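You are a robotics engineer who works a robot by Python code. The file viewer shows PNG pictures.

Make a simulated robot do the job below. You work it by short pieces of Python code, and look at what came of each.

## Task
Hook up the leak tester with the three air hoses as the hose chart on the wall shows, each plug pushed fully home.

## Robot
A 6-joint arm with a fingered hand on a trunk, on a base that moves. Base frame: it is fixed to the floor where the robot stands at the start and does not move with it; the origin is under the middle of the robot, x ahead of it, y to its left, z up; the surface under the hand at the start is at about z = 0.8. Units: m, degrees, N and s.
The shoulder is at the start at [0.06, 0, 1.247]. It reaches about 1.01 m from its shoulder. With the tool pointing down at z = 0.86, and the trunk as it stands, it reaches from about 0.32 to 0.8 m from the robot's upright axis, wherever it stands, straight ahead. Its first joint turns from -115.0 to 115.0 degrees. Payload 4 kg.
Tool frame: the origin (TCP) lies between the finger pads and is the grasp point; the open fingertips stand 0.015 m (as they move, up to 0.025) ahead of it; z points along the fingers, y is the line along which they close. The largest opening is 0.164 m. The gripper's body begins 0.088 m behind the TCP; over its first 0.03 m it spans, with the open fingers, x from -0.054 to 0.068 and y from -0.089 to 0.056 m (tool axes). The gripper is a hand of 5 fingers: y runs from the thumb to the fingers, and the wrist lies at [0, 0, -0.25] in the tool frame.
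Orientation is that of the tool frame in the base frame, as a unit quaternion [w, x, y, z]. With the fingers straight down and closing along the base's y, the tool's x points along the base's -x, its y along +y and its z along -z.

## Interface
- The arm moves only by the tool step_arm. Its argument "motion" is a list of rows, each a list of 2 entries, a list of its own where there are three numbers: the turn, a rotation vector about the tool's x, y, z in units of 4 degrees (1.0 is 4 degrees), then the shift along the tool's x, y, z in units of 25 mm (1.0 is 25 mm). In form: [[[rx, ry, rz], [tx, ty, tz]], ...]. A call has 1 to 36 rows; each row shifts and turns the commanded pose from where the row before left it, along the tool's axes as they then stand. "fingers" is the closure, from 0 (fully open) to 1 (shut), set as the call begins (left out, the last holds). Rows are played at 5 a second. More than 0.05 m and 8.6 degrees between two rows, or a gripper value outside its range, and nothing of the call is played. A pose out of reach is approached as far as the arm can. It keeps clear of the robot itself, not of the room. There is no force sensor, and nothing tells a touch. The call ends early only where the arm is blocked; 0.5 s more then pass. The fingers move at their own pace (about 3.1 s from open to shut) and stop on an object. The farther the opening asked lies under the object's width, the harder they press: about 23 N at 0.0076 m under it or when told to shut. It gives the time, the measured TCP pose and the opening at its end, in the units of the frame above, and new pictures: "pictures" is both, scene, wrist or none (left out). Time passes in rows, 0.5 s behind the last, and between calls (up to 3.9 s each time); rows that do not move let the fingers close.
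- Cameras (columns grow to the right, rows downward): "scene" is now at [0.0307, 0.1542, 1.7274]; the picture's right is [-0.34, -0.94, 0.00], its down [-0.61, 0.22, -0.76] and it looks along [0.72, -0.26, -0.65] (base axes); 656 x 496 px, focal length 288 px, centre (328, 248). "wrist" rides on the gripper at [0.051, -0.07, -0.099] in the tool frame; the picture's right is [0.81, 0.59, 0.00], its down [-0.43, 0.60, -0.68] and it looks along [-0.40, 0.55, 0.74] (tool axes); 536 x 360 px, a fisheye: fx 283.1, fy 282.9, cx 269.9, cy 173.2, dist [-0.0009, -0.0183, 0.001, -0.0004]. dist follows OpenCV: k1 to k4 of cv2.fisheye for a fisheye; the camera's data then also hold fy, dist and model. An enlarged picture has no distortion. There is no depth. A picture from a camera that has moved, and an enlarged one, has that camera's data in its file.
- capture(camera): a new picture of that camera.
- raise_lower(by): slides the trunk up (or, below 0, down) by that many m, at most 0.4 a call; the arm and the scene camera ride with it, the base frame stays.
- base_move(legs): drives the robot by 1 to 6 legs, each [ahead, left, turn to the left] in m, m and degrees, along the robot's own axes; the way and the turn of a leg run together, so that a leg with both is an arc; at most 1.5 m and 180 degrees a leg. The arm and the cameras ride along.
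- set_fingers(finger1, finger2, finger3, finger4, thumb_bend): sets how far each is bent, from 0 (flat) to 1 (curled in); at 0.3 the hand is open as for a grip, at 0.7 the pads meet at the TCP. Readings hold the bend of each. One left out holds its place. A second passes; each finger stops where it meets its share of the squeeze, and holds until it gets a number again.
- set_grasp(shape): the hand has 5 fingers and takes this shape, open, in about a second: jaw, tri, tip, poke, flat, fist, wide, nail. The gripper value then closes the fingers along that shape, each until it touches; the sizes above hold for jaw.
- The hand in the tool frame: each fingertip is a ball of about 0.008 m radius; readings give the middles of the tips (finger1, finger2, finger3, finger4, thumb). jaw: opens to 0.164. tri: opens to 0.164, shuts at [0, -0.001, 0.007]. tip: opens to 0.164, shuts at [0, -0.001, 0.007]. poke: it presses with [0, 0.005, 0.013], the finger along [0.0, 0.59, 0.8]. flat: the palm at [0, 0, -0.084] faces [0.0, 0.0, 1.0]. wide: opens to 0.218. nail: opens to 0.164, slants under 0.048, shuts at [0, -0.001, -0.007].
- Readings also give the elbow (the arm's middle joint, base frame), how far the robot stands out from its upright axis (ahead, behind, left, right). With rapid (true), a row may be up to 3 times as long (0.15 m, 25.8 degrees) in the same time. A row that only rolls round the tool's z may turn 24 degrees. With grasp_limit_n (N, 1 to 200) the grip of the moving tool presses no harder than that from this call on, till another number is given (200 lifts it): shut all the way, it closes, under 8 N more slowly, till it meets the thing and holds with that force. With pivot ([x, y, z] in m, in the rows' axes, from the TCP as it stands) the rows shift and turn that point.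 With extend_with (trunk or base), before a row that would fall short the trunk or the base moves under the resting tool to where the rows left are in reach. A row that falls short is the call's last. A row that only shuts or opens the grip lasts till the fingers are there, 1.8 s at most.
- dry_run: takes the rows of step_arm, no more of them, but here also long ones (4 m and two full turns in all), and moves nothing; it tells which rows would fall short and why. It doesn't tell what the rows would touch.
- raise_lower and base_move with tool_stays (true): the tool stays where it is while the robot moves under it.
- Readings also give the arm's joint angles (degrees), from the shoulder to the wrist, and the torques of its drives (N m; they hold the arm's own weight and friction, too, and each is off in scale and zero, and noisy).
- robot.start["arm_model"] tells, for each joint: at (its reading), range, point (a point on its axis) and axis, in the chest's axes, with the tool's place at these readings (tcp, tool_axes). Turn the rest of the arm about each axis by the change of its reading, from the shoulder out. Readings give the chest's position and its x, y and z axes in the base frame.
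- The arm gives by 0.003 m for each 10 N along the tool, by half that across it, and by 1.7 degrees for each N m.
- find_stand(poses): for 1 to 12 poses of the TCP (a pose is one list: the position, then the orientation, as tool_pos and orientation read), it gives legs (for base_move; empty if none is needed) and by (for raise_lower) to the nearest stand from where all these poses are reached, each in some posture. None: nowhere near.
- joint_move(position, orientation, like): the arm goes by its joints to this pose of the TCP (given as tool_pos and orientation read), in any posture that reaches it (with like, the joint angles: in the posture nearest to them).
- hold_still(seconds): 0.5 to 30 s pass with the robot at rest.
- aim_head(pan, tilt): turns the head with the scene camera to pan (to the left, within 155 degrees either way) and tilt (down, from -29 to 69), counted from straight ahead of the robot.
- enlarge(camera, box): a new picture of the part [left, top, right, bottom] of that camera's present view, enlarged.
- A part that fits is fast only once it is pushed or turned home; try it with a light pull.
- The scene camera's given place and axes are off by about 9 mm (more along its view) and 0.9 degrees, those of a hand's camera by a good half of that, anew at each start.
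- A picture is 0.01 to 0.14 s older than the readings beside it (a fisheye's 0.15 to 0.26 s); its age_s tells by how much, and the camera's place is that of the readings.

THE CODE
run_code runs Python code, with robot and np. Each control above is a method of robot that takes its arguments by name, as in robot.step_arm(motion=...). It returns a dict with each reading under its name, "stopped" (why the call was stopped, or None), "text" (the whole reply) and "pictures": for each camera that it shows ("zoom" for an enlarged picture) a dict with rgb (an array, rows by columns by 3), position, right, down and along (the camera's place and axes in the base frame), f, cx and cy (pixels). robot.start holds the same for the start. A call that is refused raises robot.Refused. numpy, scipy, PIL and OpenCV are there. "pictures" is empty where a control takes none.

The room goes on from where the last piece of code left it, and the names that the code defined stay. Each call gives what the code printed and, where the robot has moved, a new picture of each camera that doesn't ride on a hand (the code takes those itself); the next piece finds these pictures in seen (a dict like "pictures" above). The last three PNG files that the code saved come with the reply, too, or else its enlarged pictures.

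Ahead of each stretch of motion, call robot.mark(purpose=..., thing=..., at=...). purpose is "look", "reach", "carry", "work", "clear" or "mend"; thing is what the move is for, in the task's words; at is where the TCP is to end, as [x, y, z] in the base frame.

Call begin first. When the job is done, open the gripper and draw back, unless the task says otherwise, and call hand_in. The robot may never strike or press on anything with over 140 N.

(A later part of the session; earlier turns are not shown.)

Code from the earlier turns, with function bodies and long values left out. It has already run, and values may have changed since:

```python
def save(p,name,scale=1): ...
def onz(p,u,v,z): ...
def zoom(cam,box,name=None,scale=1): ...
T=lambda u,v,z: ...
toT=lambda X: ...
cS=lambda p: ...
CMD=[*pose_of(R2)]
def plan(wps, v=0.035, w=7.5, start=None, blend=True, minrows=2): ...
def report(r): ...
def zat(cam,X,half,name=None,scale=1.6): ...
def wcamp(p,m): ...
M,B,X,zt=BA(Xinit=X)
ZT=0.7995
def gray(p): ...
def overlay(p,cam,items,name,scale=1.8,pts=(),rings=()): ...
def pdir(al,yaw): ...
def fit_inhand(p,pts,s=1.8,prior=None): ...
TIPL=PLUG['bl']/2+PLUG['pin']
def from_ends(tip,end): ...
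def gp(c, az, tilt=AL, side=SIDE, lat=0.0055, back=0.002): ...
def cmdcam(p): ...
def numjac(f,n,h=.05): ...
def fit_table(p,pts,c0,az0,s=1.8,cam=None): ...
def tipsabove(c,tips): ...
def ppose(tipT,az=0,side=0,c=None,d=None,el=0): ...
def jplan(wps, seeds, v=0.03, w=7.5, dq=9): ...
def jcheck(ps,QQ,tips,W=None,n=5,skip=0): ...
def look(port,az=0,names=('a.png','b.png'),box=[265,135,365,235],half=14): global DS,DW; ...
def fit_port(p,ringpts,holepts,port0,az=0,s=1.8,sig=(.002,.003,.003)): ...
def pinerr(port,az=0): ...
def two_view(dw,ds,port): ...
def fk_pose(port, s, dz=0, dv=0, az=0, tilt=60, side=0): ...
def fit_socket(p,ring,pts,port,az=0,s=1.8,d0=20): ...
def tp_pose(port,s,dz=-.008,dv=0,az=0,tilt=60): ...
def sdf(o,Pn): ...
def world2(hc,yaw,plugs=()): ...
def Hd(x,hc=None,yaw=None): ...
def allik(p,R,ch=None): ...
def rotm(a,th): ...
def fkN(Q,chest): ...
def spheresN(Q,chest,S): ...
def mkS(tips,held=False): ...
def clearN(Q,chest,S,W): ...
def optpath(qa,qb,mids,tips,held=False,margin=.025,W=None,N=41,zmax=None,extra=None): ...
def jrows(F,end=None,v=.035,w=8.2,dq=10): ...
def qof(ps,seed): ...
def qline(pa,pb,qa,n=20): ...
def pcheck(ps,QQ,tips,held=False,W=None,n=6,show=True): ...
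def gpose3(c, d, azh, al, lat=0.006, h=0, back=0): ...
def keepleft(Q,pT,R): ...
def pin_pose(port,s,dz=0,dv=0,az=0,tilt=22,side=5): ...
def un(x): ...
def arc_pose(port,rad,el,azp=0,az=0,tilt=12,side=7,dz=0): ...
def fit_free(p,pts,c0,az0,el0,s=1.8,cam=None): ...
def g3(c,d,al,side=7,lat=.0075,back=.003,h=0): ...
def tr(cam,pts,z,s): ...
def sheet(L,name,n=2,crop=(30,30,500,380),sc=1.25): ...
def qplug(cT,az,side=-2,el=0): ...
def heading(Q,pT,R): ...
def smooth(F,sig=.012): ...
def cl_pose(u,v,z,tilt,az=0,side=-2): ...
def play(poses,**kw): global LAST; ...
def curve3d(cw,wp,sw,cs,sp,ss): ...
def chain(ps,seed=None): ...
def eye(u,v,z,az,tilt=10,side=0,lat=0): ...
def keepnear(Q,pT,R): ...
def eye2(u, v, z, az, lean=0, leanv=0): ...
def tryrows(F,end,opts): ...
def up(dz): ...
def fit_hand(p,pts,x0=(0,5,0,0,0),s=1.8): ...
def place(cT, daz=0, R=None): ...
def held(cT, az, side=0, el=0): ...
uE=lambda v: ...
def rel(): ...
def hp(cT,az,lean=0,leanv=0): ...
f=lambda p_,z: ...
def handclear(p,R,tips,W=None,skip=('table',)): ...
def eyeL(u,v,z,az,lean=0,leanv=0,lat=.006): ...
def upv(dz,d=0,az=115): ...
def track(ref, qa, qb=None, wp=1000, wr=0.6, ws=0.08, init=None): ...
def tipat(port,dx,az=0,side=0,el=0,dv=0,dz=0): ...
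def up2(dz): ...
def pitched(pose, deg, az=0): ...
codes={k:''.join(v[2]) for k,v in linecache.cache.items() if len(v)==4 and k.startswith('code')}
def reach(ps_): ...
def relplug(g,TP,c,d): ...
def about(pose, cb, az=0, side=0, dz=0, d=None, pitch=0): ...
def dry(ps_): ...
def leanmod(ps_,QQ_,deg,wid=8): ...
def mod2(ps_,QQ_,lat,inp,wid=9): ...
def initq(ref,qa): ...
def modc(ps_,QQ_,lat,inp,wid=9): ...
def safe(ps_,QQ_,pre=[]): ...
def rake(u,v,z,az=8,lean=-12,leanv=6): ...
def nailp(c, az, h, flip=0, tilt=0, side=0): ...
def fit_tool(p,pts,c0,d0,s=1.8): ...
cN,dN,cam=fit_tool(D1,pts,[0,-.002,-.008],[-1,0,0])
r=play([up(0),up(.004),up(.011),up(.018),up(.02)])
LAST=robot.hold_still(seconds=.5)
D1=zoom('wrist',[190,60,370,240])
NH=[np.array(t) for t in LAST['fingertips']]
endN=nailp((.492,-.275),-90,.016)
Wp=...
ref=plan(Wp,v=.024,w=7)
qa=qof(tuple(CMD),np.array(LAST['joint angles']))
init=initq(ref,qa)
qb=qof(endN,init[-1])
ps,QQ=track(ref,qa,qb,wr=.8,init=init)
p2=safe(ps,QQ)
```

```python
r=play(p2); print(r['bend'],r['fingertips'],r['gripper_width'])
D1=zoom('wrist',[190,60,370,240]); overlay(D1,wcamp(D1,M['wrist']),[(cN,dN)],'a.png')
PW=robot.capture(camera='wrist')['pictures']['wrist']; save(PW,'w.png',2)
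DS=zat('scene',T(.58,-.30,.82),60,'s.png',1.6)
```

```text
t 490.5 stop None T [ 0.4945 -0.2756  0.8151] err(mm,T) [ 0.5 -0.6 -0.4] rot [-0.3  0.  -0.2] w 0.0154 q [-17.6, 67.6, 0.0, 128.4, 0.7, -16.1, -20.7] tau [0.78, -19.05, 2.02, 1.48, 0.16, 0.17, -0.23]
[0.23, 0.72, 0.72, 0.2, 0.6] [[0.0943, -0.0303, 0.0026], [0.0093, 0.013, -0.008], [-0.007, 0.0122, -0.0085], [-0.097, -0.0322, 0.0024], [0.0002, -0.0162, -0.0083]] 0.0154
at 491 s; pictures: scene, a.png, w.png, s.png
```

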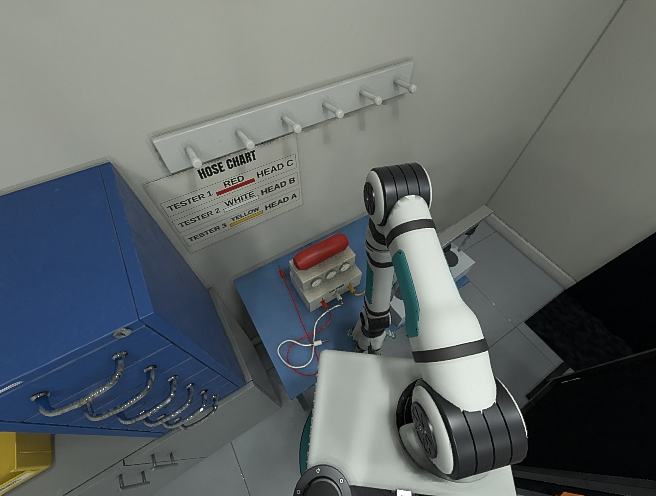

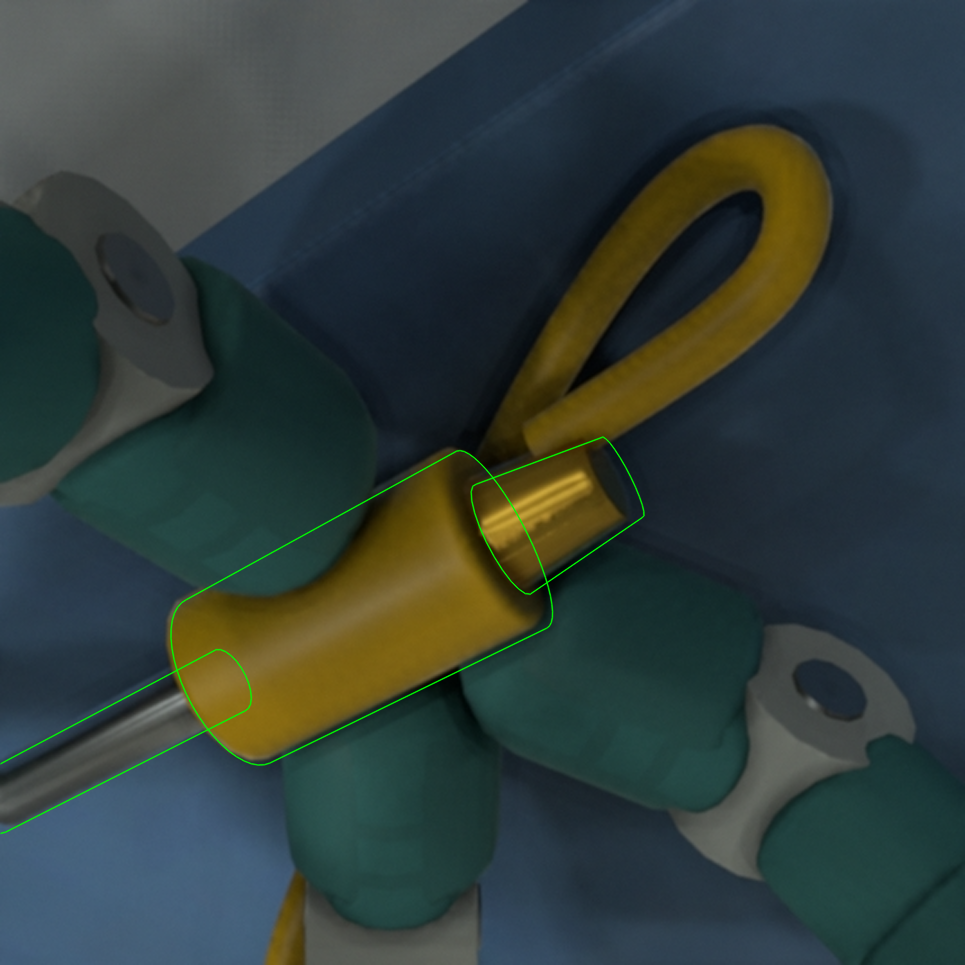

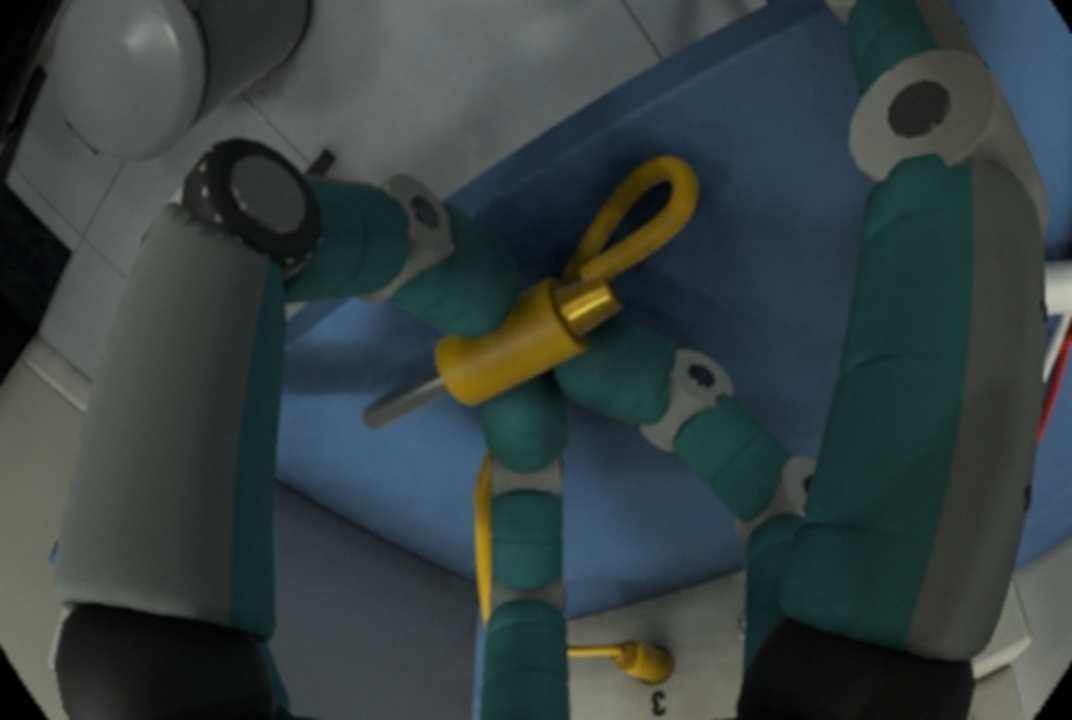

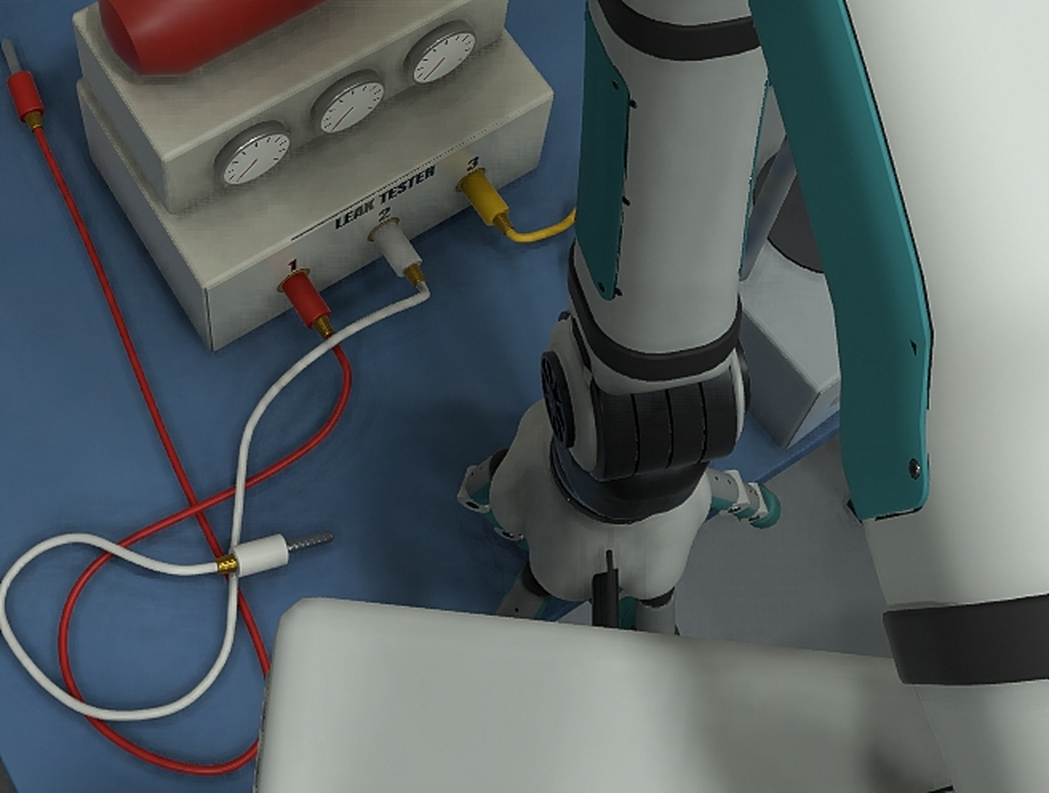

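```python
LAST=robot.hold_still(seconds=.5); report(LAST)
D1=zoom('wrist',[260,70,360,170],'a.png',1.8)
D2=zoom('wrist',[200,200,350,350],'b.png',1.8)
```

```text
t 491.0 stop None T [ 0.4944 -0.2751  0.8154] err(mm,T) [ 0.4 -0.1 -0.1] rot [-0.2  0.1 -0.2] w 0.0154 q [-17.7, 67.5, 0.0, 128.4, 0.9, -16.0, -20.8] tau [1.28, -18.84, 1.96, 1.18, 0.14, 0.27, -0.28]
at 491 s; pictures: scene, a.png, b.png
```

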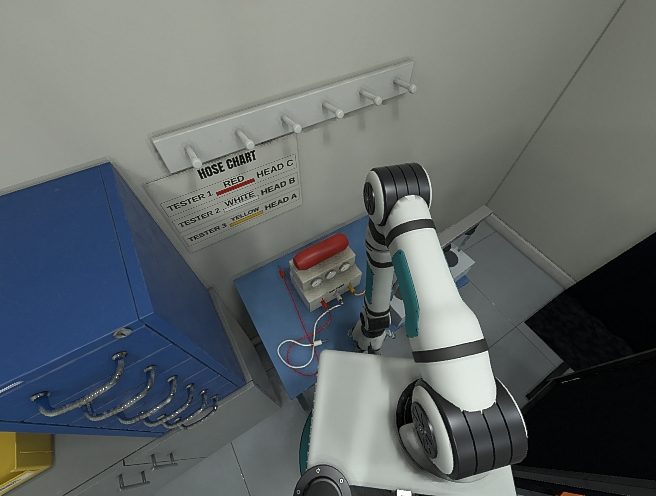

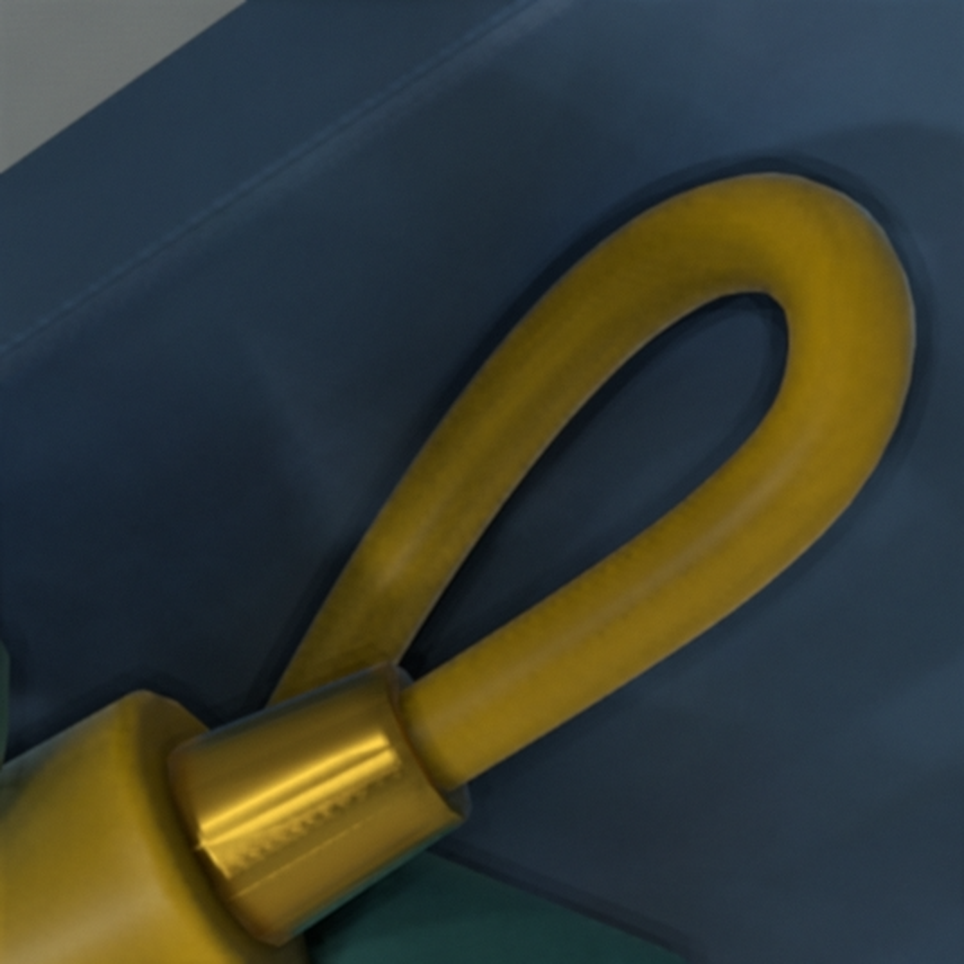

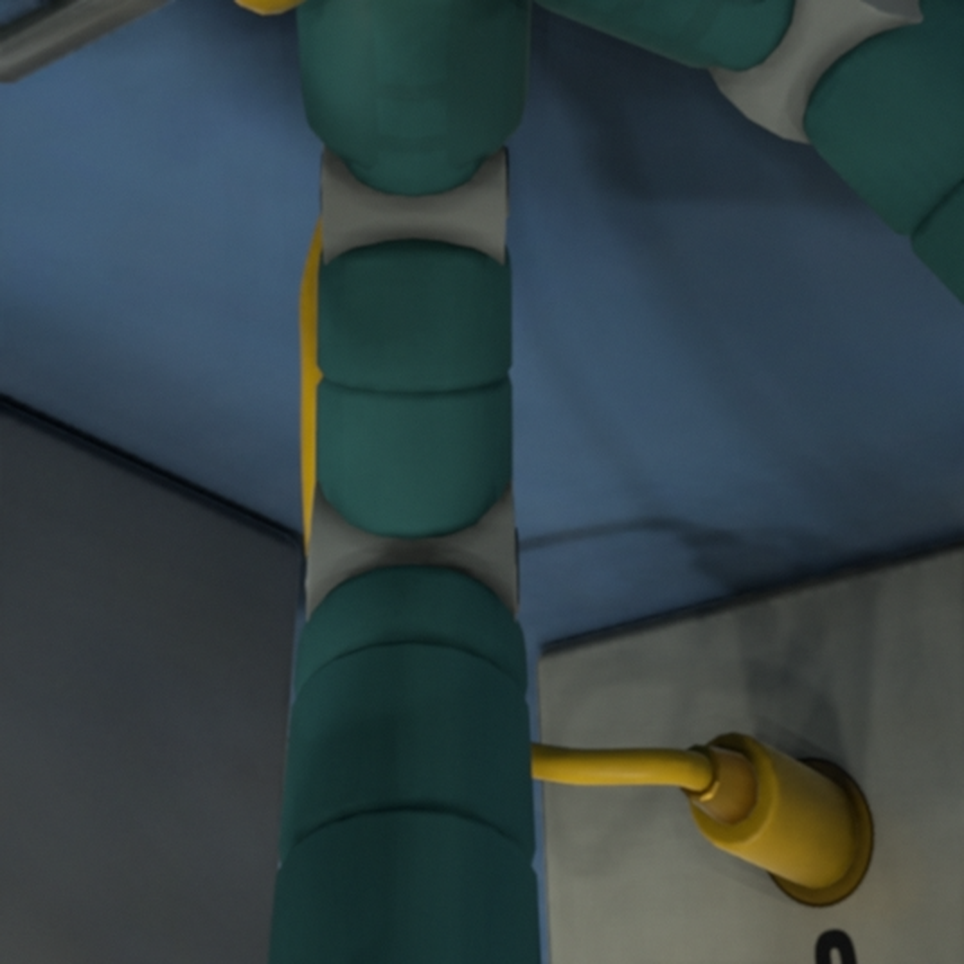

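```python
def nailL(c,az,h,lean=0,leanv=0):
    R=eye2(0,0,0,az+108,lean,leanv)[1]; return (T(c[0],c[1],ZT+h)-R@np.array([0,-.002,0]),R)
endN=nailp((.508,-.279),-90,.0025)
Wp=[nailL((.487,-.23),-90,.05,3),nailL((.50,-.13),-90,.078,6),nailL((.505,-.112),-90,.078,6),nailL((.497,-.19),-90,.048,4),nailL((.505,-.262),-90,.014,1),endN]
ps=plan(Wp[:3],v=.022)+plan(Wp[3:],v=.02,start=Wp[2]); QQ=chain(ps); ok=pcheck(ps,QQ,NH,held=True,n=7); print(QQ[::2].round(0))
```

```text
23 rows [('f1/table', (-8, 22)), ('f4/head', (28, 22)), ('fore/bar', (77, 22)), ('fore/postL', (81, 22)), ('f2/plug1', (94, 21)), ('f3/plug3', (96, 22)), ('f3/plug2', (97, 20))]
qmin [-51.  56.   0. 124. -38. -16. -20.] qmax [-18.  70.   0. 134.   2.  -2.  52.]
[[0.493, -0.27, 0.819], [0.49, -0.226, 0.85], [0.497, -0.169, 0.866], [0.505, -0.118, 0.877], [0.505, -0.13, 0.871], [0.5, -0.181, 0.851], [0.504, -0.231, 0.828], [0.509, -0.274, 0.805]]
every row is in reach
[[-19.  67.   0. 129.   0. -16. -19.]
 [-25.  63.   0. 132.   2. -13. -15.]
 [-32.  60.   0. 133.   2. -10.  -7.]
 [-40.  58.   0. 133.  -2.  -7.   5.]
 [-48.  56.   0. 133. -19.  -3.  29.]
 [-51.  56.   0. 132. -38.  -2.  52.]
 [-48.  57.   0. 132. -15.  -4.  26.]
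 [-42.  60.   0. 132.  -3.  -7.   7.]
 [-35.  62.   0. 131.   1. -10.  -4.]
 [-28.  65.   0. 129.   2. -12. -12.]
 [-21.  68.   0. 126.   1. -13. -18.]
 [-18.  70.   0. 124.  -0. -14. -20.]]
at 491 s; pictures: scene
```

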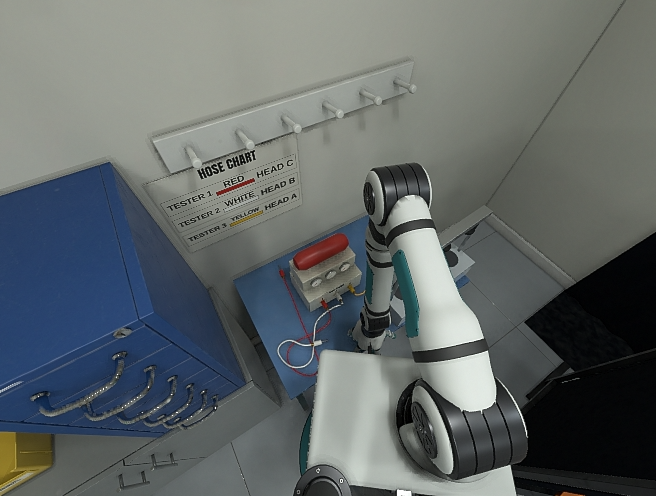

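```python
Wp=[nailL((.487,-.23),-90,.045,1),nailL((.508,-.135),-90,.068,0),nailL((.513,-.115),-90,.068,0),nailL((.50,-.19),-90,.044,0),nailp((.499,-.281),-90,.012)]
ps=plan(Wp[:3],v=.022)+plan(Wp[3:],v=.02,start=Wp[2]); QQ=chain(ps); ok=pcheck(ps,QQ,NH,held=True,n=4,show=False); print(QQ[::4].round(0))
if ok:
    r=play(ps+[ps[-1]]); print(r['gripper_width'])
    PW=robot.capture(camera='wrist')['pictures']['wrist']; save(PW,'w.png',2)
    DS=zat('scene',T(.58,-.26,.82),50,'s.png',1.6)
```

```text
21 rows [('f1/table', (3, 20)), ('f4/head', (29, 20)), ('fore/bar', (76, 20)), ('fore/postL', (83, 20))]
qmin [-52.  58.   0. 127.  -0. -16. -21.] qmax [-17.  68.   0. 134.   1. -11.  14.]
every row is in reach
[[-19.  67.   0. 129.   0. -16. -19.]
 [-34.  61.   0. 134.   0. -15.  -3.]
 [-50.  58.   0. 133.  -0. -11.  13.]
 [-44.  60.   0. 133.  -0. -14.   7.]
 [-28.  65.   0. 131.  -0. -16.  -9.]
 [-17.  68.   0. 127.  -0. -15. -21.]]
t 495.6 stop None T [ 0.5008 -0.282   0.8107] err(mm,T) [-0.2 -1.  -0.8] rot [-0.2  0.  -0.2] w 0.0153 q [-16.8, 68.1, 0.0, 126.8, 0.7, -15.0, -21.4] tau [0.94, -18.81, 2.13, 0.87, 0.22, 0.09, -0.3]
0.0153
at 496 s; pictures: scene, w.png, s.png
```

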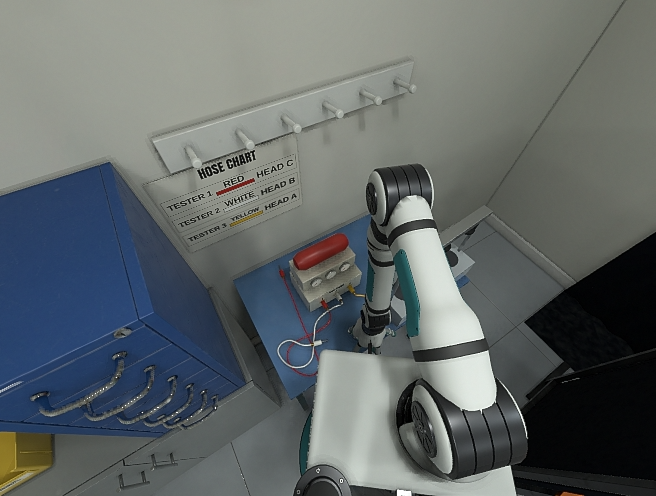

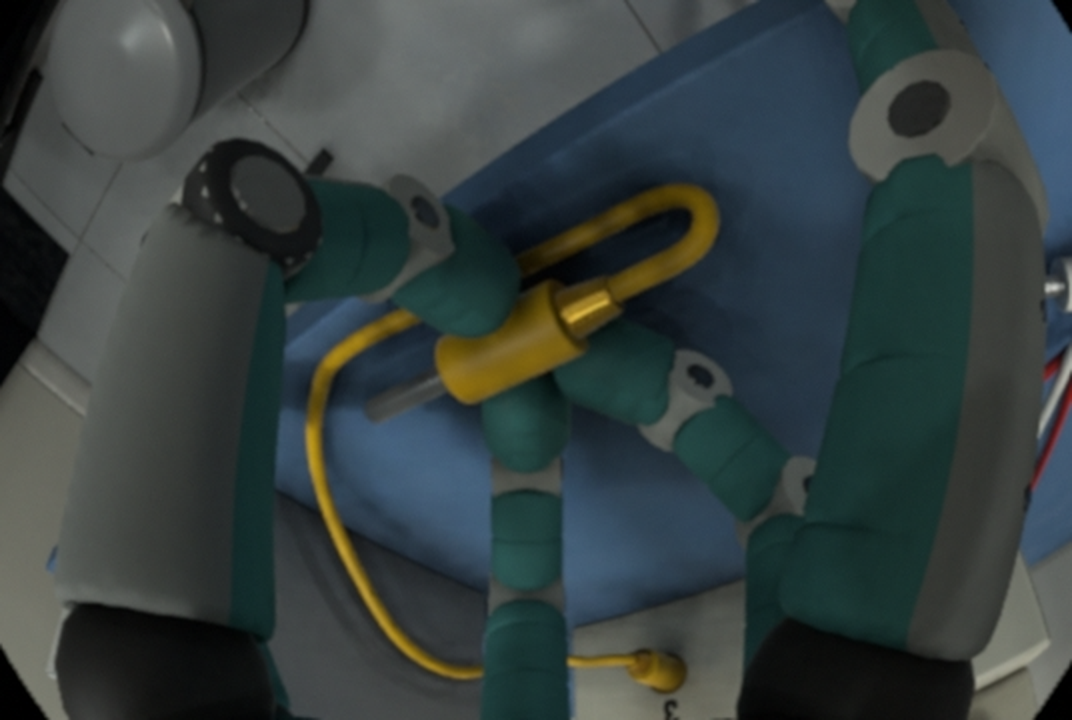

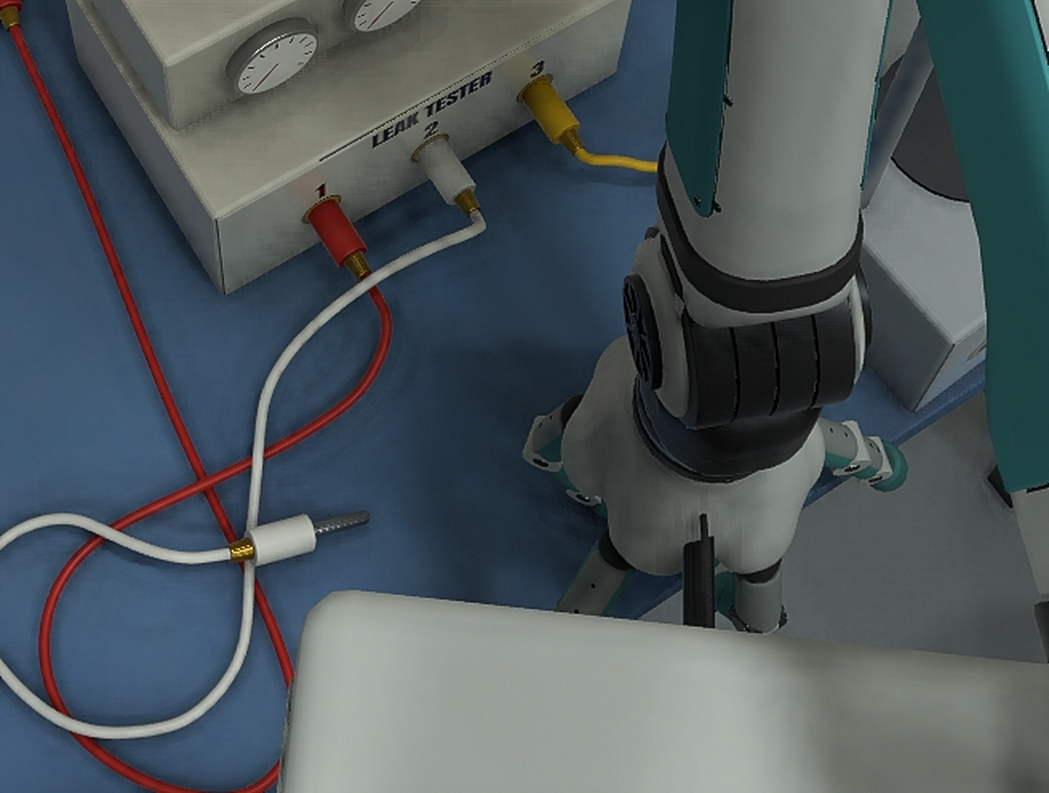

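```python
robot.mark(purpose='carry',thing='yellow hose, free plug: set it down for a deeper grip',at=up(-.002)[0].tolist())
g=up(-.002)
r=play([g]); r=play([g,g,g],fingers=.82); print(r['fingertips'],r['gripper_width'])
D1=zoom('wrist',[170,50,390,270],'a.png',1.8)
PW=robot.capture(camera='wrist')['pictures']['wrist']; save(PW,'w.png',2)
```

```text
t 496.1 stop None T [ 0.5017 -0.2833  0.8091] err(mm,T) [ 0.7 -2.3 -0.4] rot [-0.3  0.  -0.2] w 0.0153 q [-16.8, 68.4, 0.0, 126.6, 0.8, -15.1, -21.5] tau [1.24, -18.77, 2.09, 0.66, 0.14, 0.1, -0.21]
t 497.8 stop None T [ 0.5016 -0.2833  0.8092] err(mm,T) [ 0.6 -2.3 -0.3] rot [-0.3  0.  -0.2] w 0.0293 q [-16.9, 68.4, 0.0, 126.6, 0.9, -15.1, -21.6] tau [1.24, -18.72, 2.15, 0.85, 0.12, 0.16, -0.23]
[[0.1139, -0.0358, -0.0108], [0.0134, 0.0193, -0.0076], [-0.013, 0.0193, -0.0073], [-0.1121, -0.0355, -0.0095], [-0.0005, -0.0229, -0.0077]] 0.0293
at 498 s; pictures: scene, a.png, w.png
```

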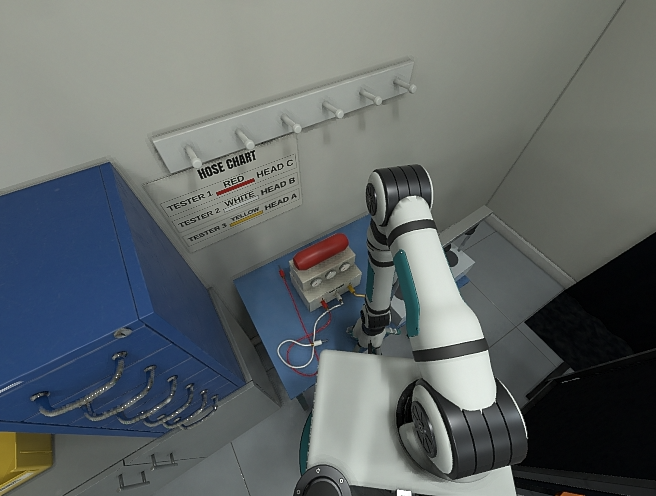

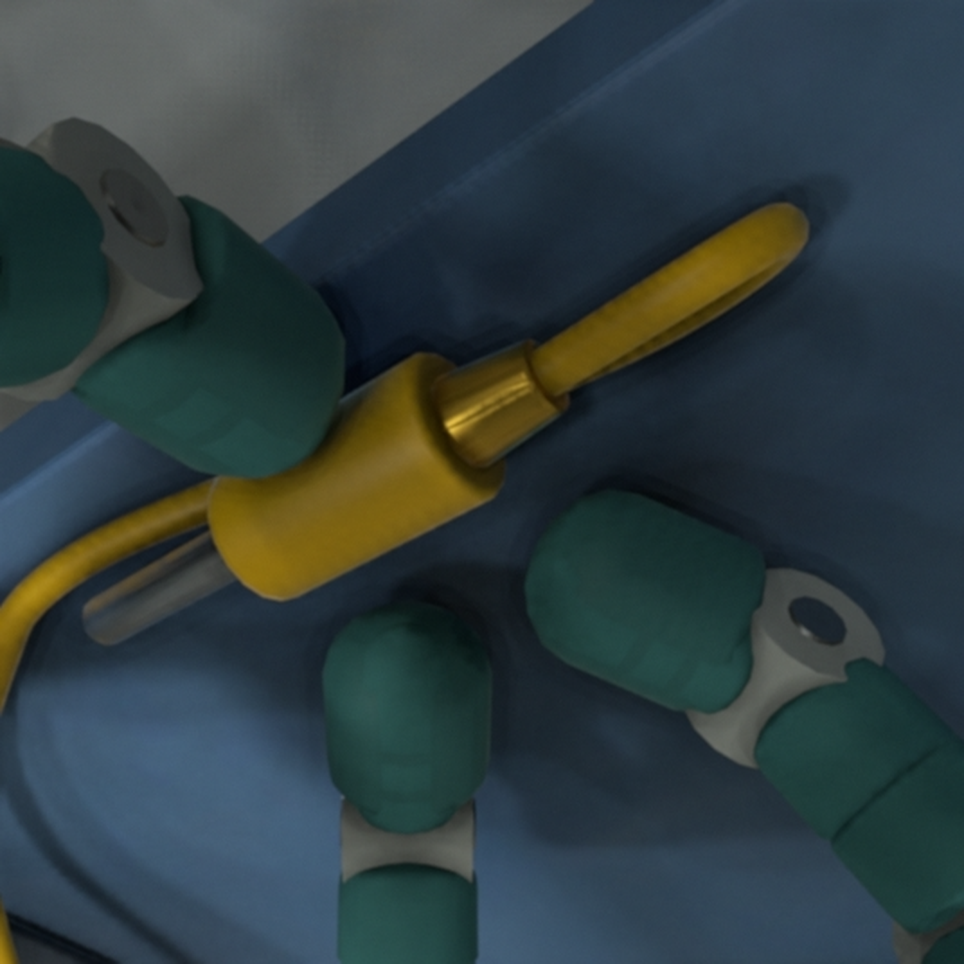

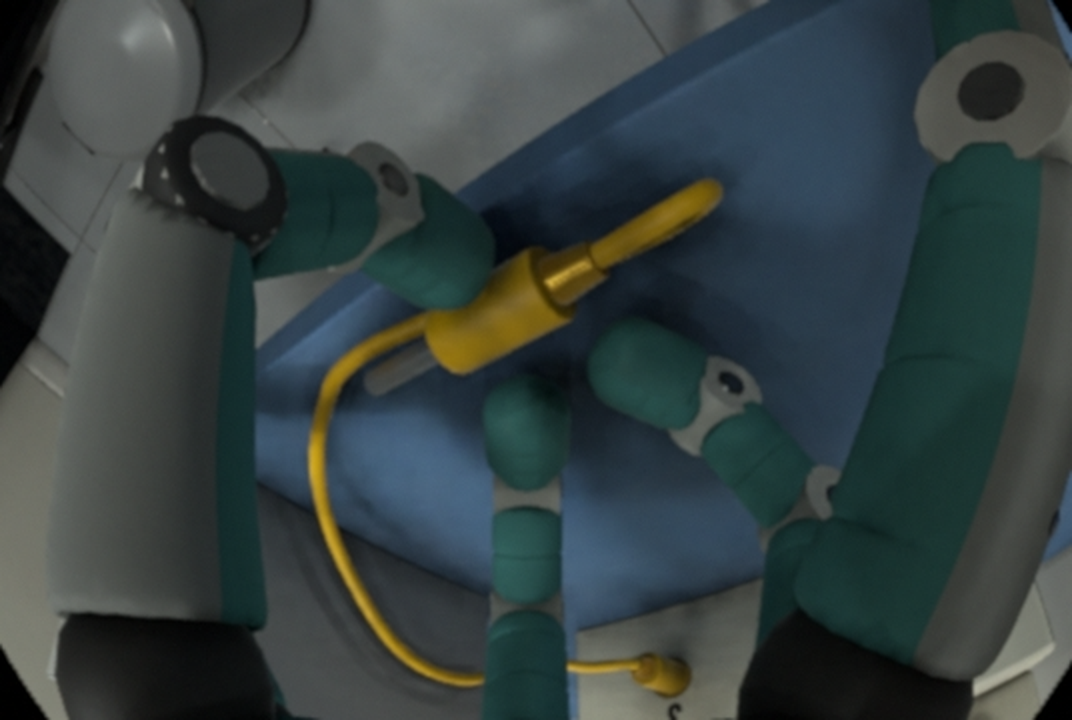

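```python
LAST=robot.hold_still(seconds=.5)
D1=zoom('wrist',[170,50,390,270],'b.png',1.8)
pts=dict(bar=[(422,353),(385,374),(350,396),(213,490),(212,530),(240,580),(283,600),(350,572),(430,531),(490,498),(504,478)],pin=[(200,540),(150,566),(100,596),(83,615),(103,645),(160,618),(225,586)],fer=[(528,340),(490,354),(450,371),(565,410),(530,438),(500,458)])
c1,d1,cam=fit_tool(D1,pts,[0,-.005,-.003],[-1,0,0.1]); overlay(D1,cam,[(c1,d1)],'a.png')
print('barrel',toT(CMD[0]+CMD[1]@c1),toT(CMD[1]@d1),'tip',toT(CMD[0]+CMD[1]@(c1+d1*TIPL)))
for i in(1,2,4):
    t_=np.array(LAST['fingertips'][i])-c1; print(i,np.linalg.norm(t_-(t_@d1)*d1).round(4))
```

```text
c mm [ 1.4 -9.2 -5.2] d [-0.991  0.055  0.119] sd [0.4 0.4 0.6 0.3 0.5] maxres 1.9
barrel [ 0.4918 -0.2796  0.8147] [ 0.0553 -0.9914 -0.1186] tip [ 0.4942 -0.3228  0.8095]
1 0.0291
2 0.0279
4 0.014
at 498 s; pictures: scene, b.png, a.png
```

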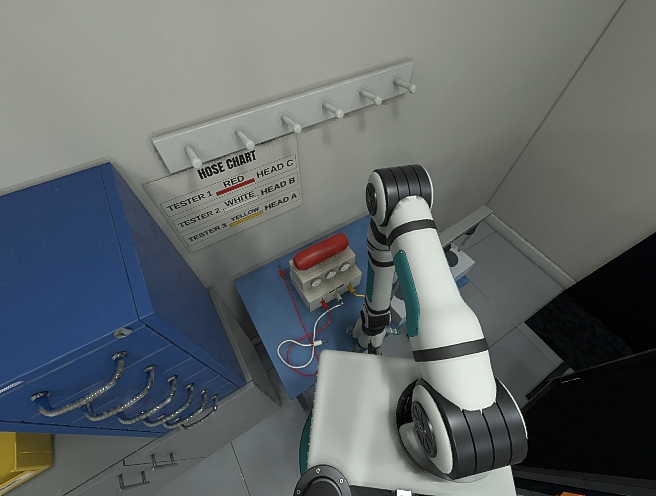

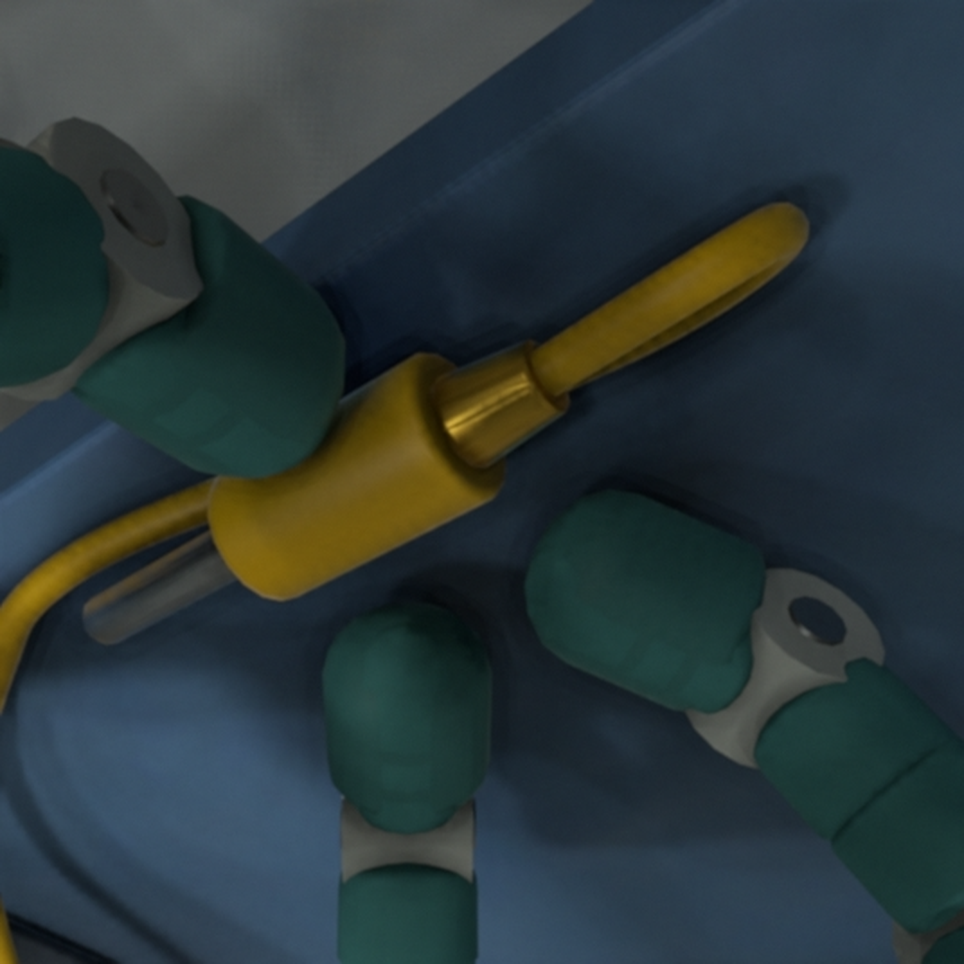

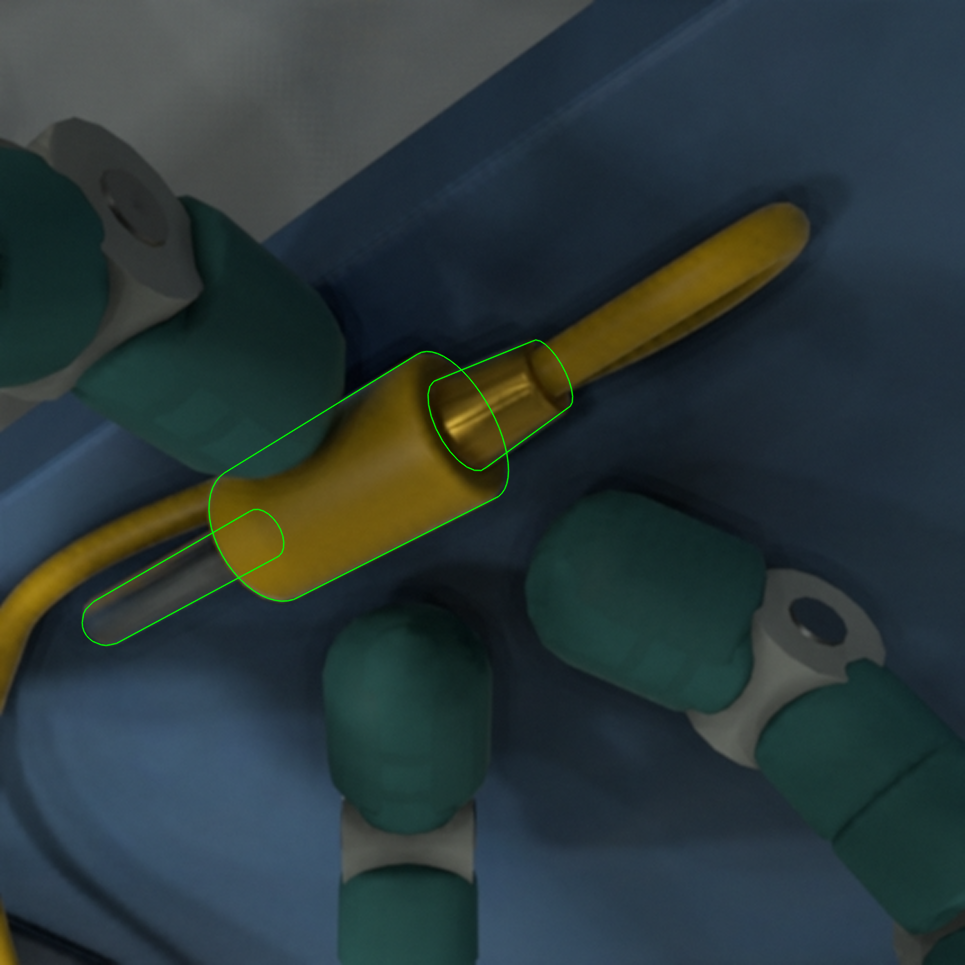

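```python
g0=tuple(CMD); r=play([up(-.002),up(-.004),up(-.0055),up(-.0055)],fingers=.72); print(r['fingertips'],r['gripper_width'])
LAST=robot.hold_still(seconds=.5)
D1=zoom('wrist',[170,50,390,270],'a.png',1.8)
```

```text
t 499.5 stop None T [ 0.5017 -0.2818  0.8048] err(mm,T) [ 0.7 -0.8  0.8] rot [-0.3  0.  -0.2] w 0.0472 q [-17.0, 69.2, 0.0, 125.8, 0.9, -15.2, -21.4] tau [1.38, -18.78, 2.07, 0.92, 0.08, 0.21, -0.23]
[[0.1128, -0.0373, -0.011], [0.0179, 0.0254, -0.0076], [-0.0174, 0.0249, -0.0073], [-0.1126, -0.037, -0.0109], [-0.0009, -0.0312, -0.0076]] 0.0472
at 500 s; pictures: scene, a.png
```

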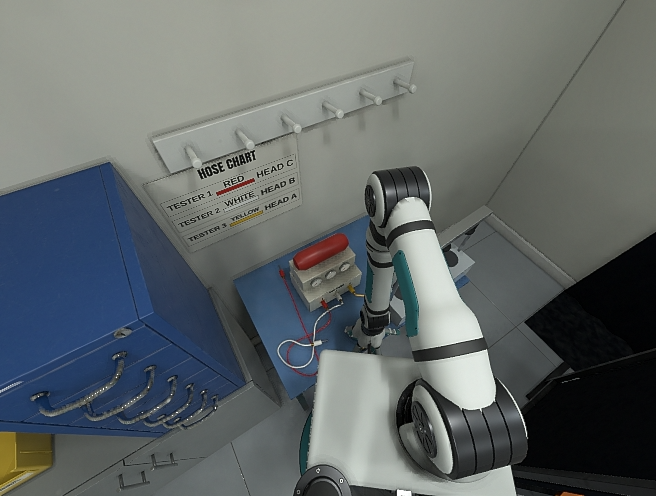

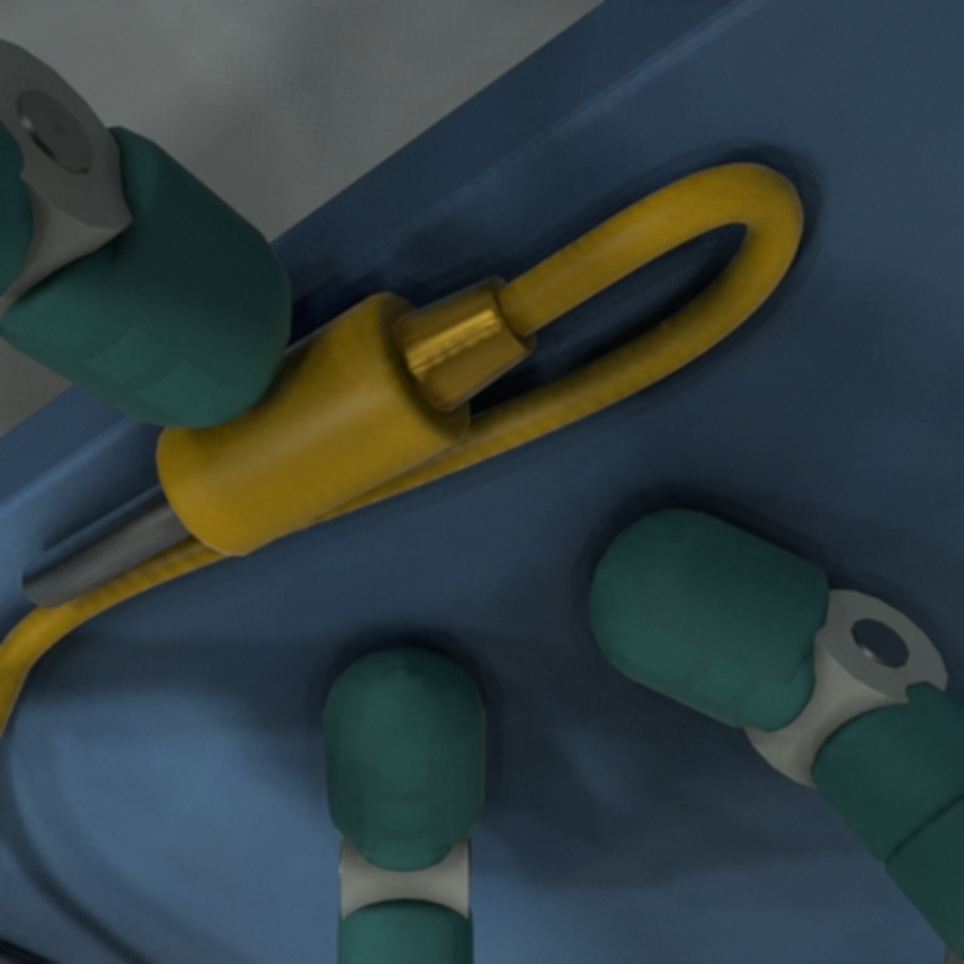

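```python
pts=dict(bar=[(385,292),(350,313),(300,343),(162,440),(160,480),(190,530),(235,555),(300,521),(380,479),(450,440),(469,420)],pin=[(150,493),(100,525),(45,558),(22,582),(42,607),(100,580),(165,548)],fer=[(492,279),(455,293),(420,309),(530,352),(495,380),(465,401)])
c1,d1,cam=fit_tool(D1,pts,[0,-.016,-.003],[-1,0,0.]); overlay(D1,cam,[(c1,d1)],'a.png')
print('barrel',toT(CMD[0]+CMD[1]@c1),toT(CMD[1]@d1))
t_=np.array(LAST['fingertips'][4])-c1; print('thumb',np.linalg.norm(t_-(t_@d1)*d1).round(4))
cw=cmdcam(D1); o=lambda p_,z_: toT(onz(cw,*((np.array(p_)+.5)/1.8-.5),z_))[:2].round(4).tolist()
print('edge',[o(p_,ZT) for p_ in[(0,505),(100,442),(400,243),(600,108),(750,5)]])
print('leg',[o(p_,ZT+.0025) for p_ in[(20,640),(120,588),(330,505),(500,437),(650,360),(760,280)]])
print(toT(cw['position']))
```

```text
c mm [  1.6 -16.3  -4.3] d [-0.997  0.017  0.08 ] sd [0.3 0.3 0.6 0.3 0.6] maxres 3.2
barrel [ 0.4847 -0.2794  0.8083] [ 0.0165 -0.9967 -0.0795]
thumb 0.0153
edge [[0.4764, -0.32], [0.4769, -0.3039], [0.4773, -0.2633], [0.4774, -0.2416], [0.4773, -0.2275]]
leg [[0.4915, -0.3335], [0.4924, -0.3166], [0.4971, -0.2879], [0.5004, -0.2673], [0.5012, -0.2498], [0.4994, -0.2371]]
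[ 0.4388 -0.2325  0.8949]
at 500 s; pictures: a.png
```

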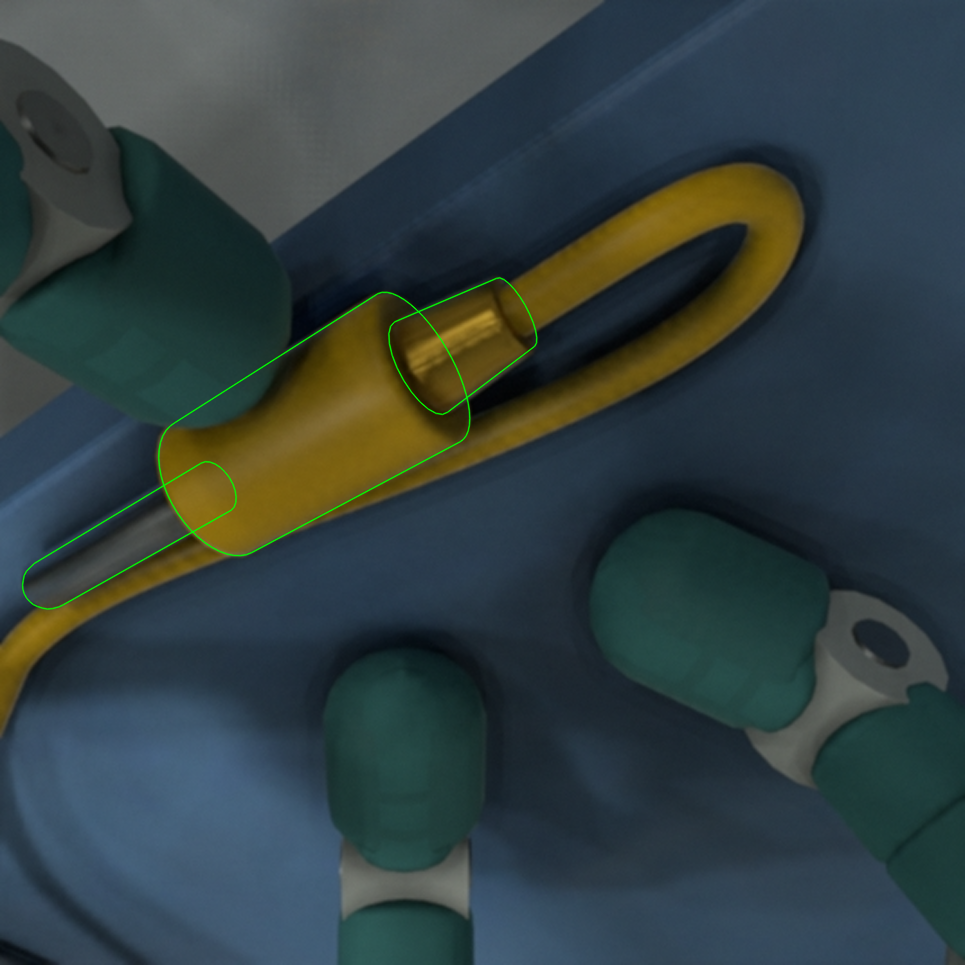

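```python
cYb=CMD[0]+CMD[1]@c1; dYb=CMD[1]@d1
robot.mark(purpose='clear',thing='yellow hose, free plug: let go',at=T(.53,-.265,.86).tolist())
g=(CMD[0]+T(-.0035,0,.002),CMD[1]); r=play([g,g,g])
D1=zoom('wrist',[170,50,390,270]); overlay(D1,cmdcam(D1),[(cYb,dYb)],'a.png')
```

```text
t 500.8 stop None T [ 0.4965 -0.2824  0.8052] err(mm,T) [-1.  -1.4 -0.8] rot [-0.3  0.  -0.2] w 0.0472 q [-16.6, 69.0, 0.0, 126.5, 0.9, -15.7, -21.8] tau [1.68, -19.09, 2.03, 1.24, 0.06, 0.16, -0.27]
at 501 s; pictures: scene, a.png
```

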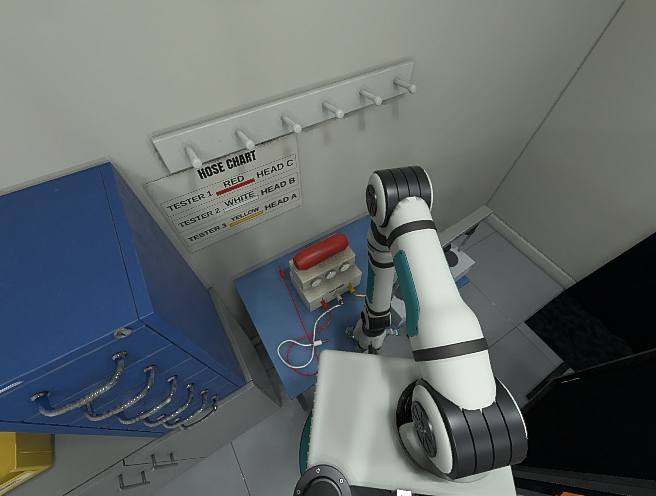

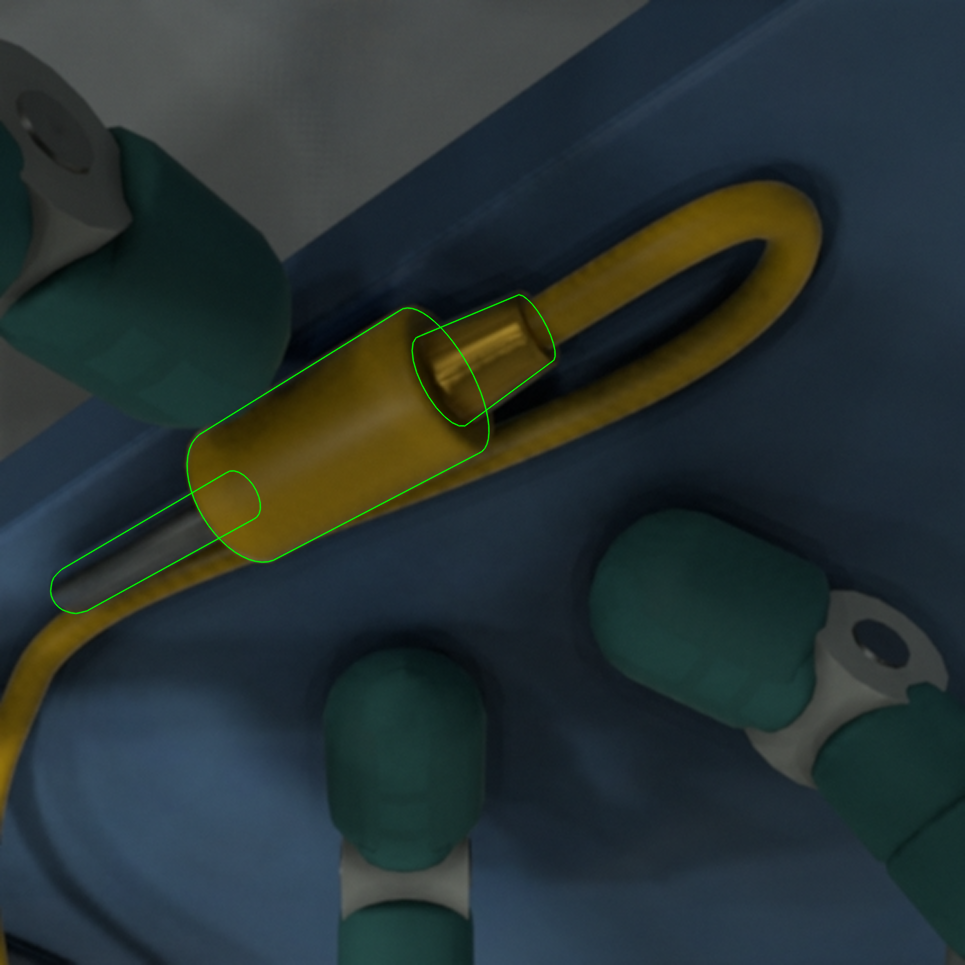

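```python
PS=robot.capture(camera='scene')['pictures']['scene']; cs=cS(PS)
for p_ in[(560,330),(600,290),(575,400),(545,440),(520,470),(600,490),(656,380),(530,360)]:
    print(p_,[toT(onz(cs,*p_,z_))[:2].round(2).tolist() for z_ in(0,.8)])
print(LAST['robot x, y, heading'],LAST['stands out'],LAST['head pan, tilt'],LAST['chest position'],LAST['trunk travel left (down, up)'])
zoom('scene',[430,270,656,496],'a.png',1.6)
for k in sorted(codes,key=lambda s:int(s[4:])):
    for ln in codes[k].split('\n'):
        if 'base_move' in ln or 'aim_head' in ln or 'raise_lower' in ln: print(k,ln[:220])
```

```text
(560, 330) [[0.03, -1.63], [0.16, -0.92]]
(600, 290) [[0.06, -2.14], [0.17, -1.2]]
(575, 400) [[-0.26, -1.33], [-0.0, -0.75]]
(545, 440) [[-0.28, -1.01], [-0.02, -0.57]]
(520, 470) [[-0.3, -0.79], [-0.02, -0.44]]
(600, 490) [[-0.56, -1.06], [-0.17, -0.6]]
(656, 380) [[-0.45, -1.84], [-0.11, -1.04]]
(530, 360) [[0.02, -1.3], [0.15, -0.73]]
[0.21, -0.1183, -29.8] [0.466, 0.347, 0.321, 0.308] [4.9, 54.9] [0.2144, -0.1179, 1.3668] [-0.895, 0.095]
code3 r=robot.aim_head(pan=-75,tilt=50); S1=r['pictures']['scene']; print(meta(S1)); save(S1,'a.png',1.5)
code7 r=robot.raise_lower(by=0.12); show(r)
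code7 r=robot.base_move(legs=[[0.17,-0.07,-30]]); show(r)
code7 r=robot.aim_head(pan=5,tilt=55); S2=r['pictures']['scene']; print(meta(S2)); R2=r
code152 r=robot.base_move(legs=[[.0624,.0257,0]]); LAST=r; CMD[:]=pose_of(r); print(r['stopped'],r['robot x, y, heading'],toT(r['chest position']),toT(CMD[0]),r['joint angles'])
at 501 s; pictures: a.png
```

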